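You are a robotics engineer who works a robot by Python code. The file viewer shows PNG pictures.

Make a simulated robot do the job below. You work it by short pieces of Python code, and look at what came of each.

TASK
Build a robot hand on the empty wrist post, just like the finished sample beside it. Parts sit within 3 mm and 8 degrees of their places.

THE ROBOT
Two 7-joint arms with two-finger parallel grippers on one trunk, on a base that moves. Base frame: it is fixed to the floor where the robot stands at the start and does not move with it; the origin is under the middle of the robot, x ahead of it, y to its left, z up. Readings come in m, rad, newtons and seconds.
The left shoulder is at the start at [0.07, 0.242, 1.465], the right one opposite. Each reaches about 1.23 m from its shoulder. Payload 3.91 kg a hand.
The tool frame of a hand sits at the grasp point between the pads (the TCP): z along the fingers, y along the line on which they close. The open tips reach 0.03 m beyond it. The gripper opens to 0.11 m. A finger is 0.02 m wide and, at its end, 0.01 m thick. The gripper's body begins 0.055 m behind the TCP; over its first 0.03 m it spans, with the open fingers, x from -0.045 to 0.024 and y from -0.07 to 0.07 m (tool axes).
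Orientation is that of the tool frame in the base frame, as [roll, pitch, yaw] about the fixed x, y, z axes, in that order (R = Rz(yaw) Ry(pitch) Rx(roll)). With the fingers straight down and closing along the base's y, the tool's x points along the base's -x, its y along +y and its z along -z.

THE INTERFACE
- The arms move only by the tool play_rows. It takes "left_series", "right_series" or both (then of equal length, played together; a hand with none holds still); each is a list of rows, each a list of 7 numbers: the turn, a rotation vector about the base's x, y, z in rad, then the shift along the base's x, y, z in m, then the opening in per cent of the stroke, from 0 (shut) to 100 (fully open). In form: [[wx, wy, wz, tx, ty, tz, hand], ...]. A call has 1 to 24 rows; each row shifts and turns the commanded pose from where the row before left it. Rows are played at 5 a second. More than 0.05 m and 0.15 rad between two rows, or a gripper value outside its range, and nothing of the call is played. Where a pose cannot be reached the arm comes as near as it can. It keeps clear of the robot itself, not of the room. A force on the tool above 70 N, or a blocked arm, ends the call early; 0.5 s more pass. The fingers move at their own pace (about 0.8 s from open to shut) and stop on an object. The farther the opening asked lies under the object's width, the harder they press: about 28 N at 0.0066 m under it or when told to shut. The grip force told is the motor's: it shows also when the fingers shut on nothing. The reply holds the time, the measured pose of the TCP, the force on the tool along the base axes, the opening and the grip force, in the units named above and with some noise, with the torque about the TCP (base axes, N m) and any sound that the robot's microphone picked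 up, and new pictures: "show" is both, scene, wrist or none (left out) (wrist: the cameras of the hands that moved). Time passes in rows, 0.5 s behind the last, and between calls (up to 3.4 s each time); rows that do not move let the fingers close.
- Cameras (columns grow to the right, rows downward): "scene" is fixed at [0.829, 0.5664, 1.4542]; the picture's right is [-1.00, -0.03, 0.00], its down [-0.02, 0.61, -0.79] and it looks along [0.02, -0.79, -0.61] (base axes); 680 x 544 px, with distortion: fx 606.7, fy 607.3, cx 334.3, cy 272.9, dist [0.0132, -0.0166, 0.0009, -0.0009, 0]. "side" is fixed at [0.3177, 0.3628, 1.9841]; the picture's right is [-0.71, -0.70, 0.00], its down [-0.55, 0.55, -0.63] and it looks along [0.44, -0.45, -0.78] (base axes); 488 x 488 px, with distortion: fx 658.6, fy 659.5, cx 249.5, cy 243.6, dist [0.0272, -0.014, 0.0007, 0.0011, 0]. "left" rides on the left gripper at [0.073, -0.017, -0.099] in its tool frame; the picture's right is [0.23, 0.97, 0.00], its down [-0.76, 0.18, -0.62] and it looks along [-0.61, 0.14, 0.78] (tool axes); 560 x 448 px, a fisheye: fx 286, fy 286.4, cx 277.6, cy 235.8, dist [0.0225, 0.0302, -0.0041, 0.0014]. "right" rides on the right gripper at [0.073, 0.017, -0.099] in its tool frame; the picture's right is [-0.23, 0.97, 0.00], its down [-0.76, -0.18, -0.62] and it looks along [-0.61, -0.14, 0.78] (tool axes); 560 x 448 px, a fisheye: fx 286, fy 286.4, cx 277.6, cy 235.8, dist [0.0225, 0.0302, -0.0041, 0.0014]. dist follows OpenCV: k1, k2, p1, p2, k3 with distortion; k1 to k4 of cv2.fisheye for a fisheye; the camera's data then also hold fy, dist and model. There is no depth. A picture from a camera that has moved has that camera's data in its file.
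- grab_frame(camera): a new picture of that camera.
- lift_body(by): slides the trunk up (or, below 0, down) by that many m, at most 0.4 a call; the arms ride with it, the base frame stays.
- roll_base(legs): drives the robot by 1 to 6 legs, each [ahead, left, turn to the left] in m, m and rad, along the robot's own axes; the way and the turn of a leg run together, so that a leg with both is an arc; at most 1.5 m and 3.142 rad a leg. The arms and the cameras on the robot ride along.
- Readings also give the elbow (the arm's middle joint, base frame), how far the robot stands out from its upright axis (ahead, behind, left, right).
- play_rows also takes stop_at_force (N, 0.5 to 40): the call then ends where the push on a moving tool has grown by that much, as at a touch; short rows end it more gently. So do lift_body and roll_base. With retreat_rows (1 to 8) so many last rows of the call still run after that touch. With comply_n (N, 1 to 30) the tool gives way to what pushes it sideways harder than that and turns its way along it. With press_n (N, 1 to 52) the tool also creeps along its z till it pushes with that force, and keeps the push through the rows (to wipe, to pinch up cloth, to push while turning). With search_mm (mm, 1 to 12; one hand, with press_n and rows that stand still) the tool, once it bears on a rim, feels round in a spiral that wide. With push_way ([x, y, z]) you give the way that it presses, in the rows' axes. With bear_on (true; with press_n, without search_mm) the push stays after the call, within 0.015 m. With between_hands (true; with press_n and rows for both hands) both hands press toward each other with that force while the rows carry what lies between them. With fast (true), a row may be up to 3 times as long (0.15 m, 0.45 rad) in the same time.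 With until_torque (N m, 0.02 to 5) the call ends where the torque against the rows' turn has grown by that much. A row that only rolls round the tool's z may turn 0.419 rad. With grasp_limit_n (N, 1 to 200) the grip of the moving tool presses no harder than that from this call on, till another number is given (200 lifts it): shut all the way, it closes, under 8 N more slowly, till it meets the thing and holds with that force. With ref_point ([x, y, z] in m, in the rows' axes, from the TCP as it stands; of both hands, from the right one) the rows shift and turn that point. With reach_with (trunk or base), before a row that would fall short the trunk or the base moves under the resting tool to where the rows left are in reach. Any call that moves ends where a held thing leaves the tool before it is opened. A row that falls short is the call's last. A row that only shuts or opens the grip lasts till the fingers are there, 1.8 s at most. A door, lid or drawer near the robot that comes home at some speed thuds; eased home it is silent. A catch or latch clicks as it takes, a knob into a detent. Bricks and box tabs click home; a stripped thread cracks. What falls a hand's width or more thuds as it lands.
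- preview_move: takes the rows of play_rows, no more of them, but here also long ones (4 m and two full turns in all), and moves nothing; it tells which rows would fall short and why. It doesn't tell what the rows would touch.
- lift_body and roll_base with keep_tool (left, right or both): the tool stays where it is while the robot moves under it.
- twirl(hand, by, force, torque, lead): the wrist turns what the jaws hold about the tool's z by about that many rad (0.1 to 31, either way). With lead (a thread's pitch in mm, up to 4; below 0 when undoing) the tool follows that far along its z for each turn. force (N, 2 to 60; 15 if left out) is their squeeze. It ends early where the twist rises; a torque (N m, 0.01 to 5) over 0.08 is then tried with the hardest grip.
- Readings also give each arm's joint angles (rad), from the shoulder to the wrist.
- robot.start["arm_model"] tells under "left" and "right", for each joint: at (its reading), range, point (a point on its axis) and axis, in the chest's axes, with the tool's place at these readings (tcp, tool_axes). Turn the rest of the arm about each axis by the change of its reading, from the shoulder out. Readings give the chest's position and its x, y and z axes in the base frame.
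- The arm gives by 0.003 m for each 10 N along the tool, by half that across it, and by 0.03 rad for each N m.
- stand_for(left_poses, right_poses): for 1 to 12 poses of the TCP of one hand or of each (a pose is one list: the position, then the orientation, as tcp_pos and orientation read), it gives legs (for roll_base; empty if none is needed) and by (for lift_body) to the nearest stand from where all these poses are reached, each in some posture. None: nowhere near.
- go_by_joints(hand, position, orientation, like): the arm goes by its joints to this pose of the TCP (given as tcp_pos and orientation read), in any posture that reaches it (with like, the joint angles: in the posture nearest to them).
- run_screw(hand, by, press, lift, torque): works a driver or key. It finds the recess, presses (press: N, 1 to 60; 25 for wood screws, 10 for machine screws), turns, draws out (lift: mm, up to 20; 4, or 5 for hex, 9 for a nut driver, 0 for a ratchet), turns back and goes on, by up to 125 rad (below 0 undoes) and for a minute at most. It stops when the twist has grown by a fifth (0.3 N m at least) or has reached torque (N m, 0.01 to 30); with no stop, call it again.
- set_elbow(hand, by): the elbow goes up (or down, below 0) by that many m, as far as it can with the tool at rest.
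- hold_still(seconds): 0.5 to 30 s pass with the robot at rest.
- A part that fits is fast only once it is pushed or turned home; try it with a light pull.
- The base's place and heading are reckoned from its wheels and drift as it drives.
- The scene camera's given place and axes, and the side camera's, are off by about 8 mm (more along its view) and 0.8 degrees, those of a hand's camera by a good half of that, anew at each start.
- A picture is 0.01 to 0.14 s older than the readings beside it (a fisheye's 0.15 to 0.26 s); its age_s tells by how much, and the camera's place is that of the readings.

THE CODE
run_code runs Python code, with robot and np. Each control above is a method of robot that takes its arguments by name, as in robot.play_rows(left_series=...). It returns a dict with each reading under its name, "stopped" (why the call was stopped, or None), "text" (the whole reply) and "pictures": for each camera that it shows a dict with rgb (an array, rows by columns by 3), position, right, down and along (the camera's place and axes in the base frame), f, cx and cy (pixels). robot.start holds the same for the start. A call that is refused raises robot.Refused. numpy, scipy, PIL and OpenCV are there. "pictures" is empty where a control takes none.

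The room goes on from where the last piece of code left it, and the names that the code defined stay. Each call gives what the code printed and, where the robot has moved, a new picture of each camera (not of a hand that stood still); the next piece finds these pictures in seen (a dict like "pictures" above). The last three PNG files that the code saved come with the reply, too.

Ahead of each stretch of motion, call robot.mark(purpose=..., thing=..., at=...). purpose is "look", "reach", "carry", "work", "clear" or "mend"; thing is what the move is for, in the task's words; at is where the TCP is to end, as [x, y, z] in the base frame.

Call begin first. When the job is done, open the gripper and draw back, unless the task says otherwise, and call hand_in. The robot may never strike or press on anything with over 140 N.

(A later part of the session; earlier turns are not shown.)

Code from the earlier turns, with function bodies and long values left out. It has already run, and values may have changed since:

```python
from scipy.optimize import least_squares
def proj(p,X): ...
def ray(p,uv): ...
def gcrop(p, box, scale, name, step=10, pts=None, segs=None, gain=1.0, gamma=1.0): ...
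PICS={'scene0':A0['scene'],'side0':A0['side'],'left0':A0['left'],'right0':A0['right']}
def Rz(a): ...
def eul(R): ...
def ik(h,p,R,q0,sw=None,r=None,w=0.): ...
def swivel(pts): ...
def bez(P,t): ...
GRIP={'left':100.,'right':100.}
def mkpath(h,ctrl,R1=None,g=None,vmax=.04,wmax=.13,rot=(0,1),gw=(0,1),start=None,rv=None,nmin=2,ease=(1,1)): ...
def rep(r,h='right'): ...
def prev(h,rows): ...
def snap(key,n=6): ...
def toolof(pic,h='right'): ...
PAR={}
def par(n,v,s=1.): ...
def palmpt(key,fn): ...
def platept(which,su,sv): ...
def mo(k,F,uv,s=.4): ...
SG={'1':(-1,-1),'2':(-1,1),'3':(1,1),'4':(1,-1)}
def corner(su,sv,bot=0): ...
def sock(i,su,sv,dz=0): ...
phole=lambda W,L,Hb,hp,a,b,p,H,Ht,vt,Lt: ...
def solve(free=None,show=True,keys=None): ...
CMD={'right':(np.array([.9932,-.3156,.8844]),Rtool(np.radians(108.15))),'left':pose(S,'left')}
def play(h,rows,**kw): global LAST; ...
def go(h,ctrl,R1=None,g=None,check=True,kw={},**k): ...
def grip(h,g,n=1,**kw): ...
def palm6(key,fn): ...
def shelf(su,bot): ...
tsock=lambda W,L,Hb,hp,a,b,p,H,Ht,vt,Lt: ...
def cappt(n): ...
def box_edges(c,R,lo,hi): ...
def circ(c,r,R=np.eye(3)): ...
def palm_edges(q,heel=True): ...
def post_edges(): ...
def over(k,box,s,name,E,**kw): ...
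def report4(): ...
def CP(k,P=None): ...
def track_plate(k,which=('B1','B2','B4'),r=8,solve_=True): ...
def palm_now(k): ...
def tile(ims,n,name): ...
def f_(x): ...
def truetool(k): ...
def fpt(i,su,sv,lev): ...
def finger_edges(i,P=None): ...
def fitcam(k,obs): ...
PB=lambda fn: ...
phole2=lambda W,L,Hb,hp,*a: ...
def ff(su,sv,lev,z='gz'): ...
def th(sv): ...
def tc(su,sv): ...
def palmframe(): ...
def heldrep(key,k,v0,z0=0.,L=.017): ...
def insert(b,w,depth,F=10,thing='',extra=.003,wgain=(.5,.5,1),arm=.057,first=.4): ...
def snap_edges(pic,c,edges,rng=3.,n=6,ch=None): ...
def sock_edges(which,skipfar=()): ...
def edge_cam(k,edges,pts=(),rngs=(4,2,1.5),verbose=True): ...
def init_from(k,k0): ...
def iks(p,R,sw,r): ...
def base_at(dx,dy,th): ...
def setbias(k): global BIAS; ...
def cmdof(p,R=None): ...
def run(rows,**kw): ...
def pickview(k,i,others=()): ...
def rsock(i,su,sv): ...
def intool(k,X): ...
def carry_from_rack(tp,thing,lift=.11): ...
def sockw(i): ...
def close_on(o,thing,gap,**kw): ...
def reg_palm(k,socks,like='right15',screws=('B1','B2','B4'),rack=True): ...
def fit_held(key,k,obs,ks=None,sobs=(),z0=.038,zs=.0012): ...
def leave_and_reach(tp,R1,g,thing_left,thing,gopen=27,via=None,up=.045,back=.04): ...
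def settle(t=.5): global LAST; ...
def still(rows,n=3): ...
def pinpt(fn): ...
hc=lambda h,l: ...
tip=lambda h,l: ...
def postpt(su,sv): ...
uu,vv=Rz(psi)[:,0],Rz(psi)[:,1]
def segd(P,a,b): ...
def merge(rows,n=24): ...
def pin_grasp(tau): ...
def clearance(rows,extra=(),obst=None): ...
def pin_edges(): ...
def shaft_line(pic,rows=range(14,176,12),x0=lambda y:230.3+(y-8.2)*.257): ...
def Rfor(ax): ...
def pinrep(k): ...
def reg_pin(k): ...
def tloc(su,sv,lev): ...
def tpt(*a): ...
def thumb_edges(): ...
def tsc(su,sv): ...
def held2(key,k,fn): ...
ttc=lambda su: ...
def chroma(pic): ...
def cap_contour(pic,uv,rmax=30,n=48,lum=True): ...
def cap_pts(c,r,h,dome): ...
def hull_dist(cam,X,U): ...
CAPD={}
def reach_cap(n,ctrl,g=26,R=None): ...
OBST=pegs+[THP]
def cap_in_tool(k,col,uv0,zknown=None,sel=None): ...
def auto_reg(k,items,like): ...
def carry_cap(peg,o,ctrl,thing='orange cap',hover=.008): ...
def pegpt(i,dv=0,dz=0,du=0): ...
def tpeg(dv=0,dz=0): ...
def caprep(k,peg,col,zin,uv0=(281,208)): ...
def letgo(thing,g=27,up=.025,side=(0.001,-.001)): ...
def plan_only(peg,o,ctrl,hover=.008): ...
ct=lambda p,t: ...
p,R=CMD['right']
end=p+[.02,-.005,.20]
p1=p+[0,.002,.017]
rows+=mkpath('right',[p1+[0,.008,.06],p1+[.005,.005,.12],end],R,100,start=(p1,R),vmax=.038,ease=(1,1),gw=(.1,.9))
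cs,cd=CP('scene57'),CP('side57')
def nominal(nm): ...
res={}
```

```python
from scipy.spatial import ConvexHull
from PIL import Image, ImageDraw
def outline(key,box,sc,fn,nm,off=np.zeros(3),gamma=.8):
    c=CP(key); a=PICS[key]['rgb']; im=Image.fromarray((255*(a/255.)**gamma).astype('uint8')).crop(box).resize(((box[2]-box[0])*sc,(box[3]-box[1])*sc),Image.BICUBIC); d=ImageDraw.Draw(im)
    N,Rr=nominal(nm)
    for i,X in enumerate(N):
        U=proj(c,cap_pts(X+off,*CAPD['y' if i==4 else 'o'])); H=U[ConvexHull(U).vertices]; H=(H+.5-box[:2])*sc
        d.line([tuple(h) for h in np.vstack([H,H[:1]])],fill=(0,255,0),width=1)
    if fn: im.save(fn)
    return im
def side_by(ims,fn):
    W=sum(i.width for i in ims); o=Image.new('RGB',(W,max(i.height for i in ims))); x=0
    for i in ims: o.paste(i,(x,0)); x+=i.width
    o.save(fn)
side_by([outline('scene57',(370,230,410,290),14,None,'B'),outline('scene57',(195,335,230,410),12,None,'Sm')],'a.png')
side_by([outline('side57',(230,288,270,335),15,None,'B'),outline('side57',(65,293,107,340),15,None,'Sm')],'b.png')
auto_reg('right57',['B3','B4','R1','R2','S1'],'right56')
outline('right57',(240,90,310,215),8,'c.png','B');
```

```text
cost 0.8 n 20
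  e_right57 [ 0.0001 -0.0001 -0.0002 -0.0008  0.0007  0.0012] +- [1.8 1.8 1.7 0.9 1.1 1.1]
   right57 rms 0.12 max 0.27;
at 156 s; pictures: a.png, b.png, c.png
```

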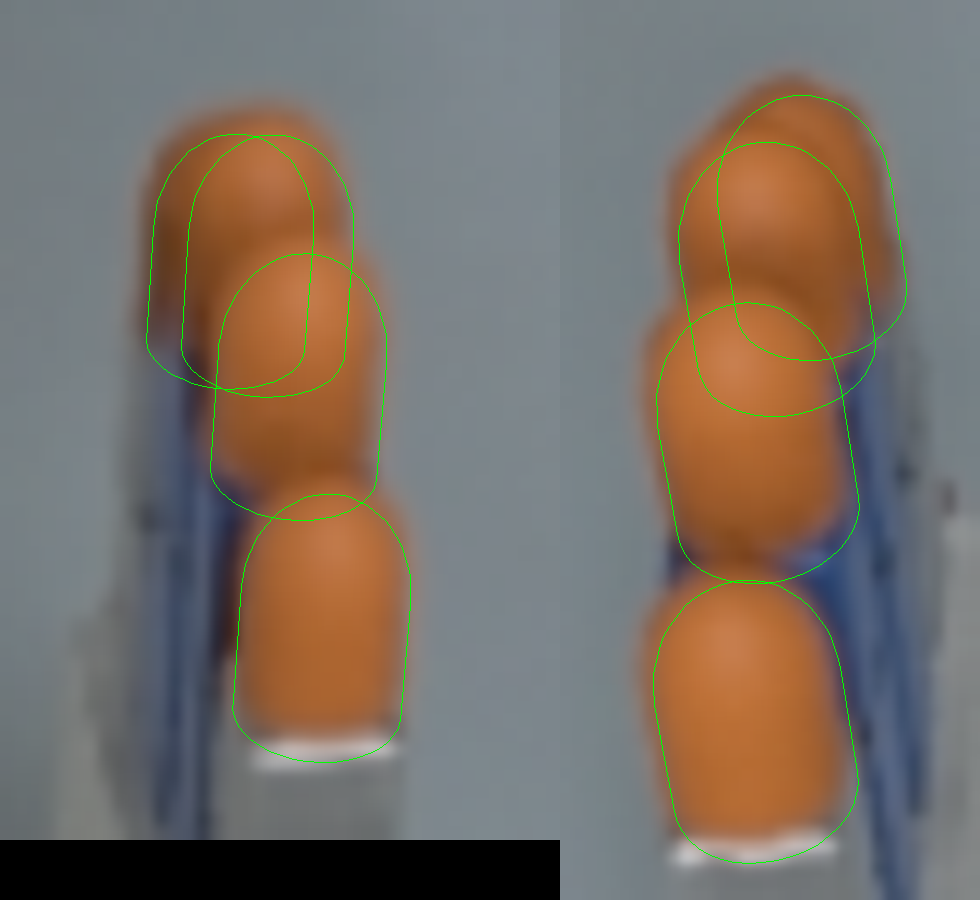

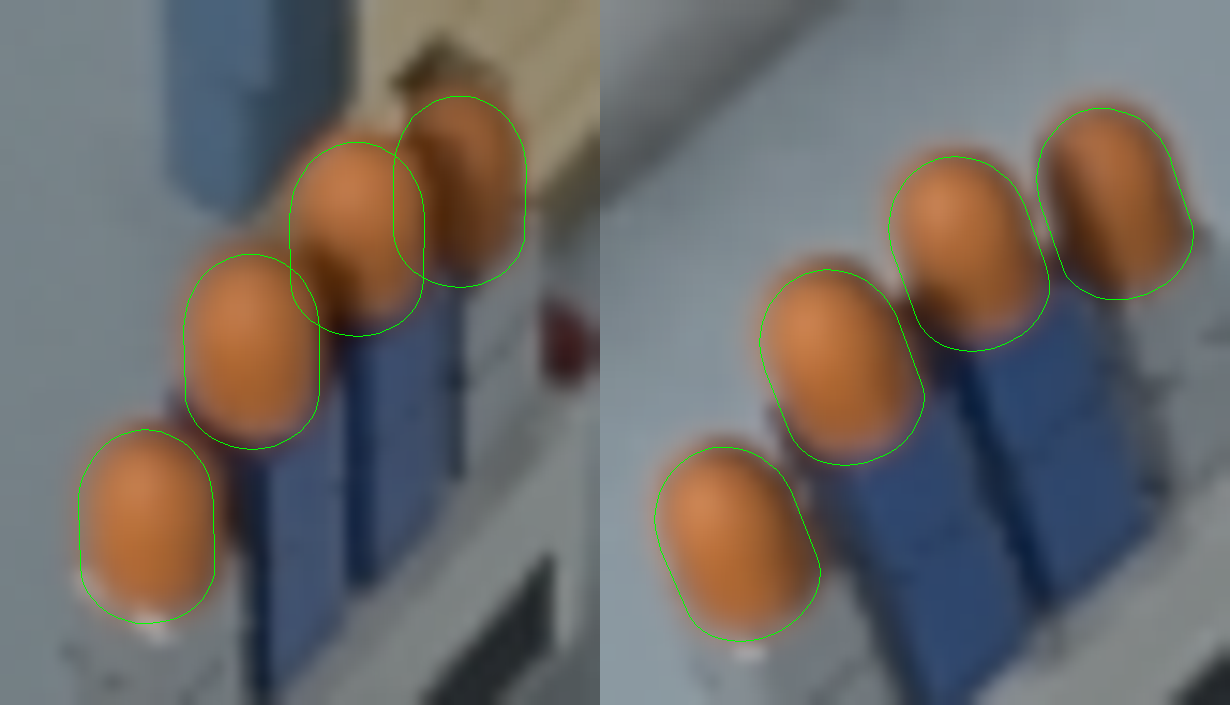

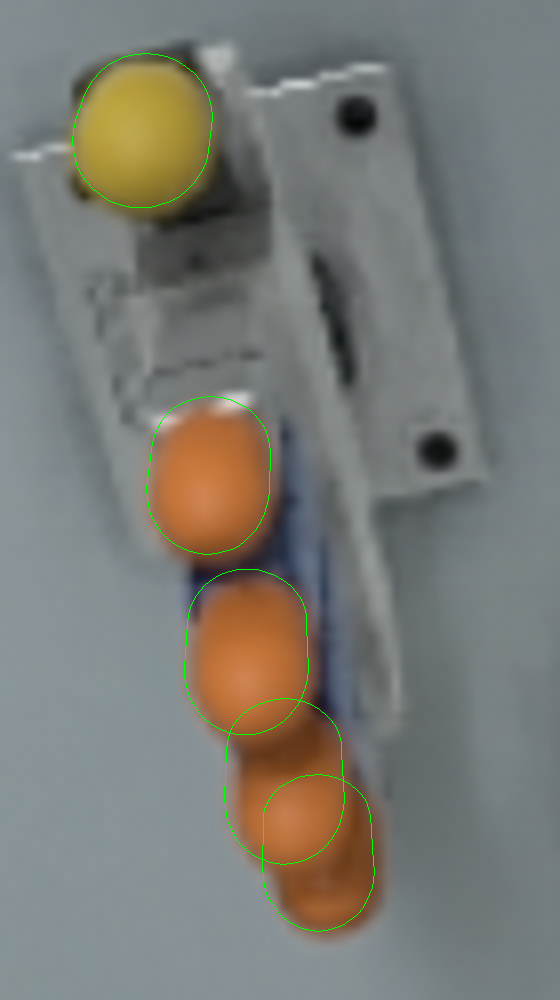

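Request:
hand_in()

```text
Handed in.
```

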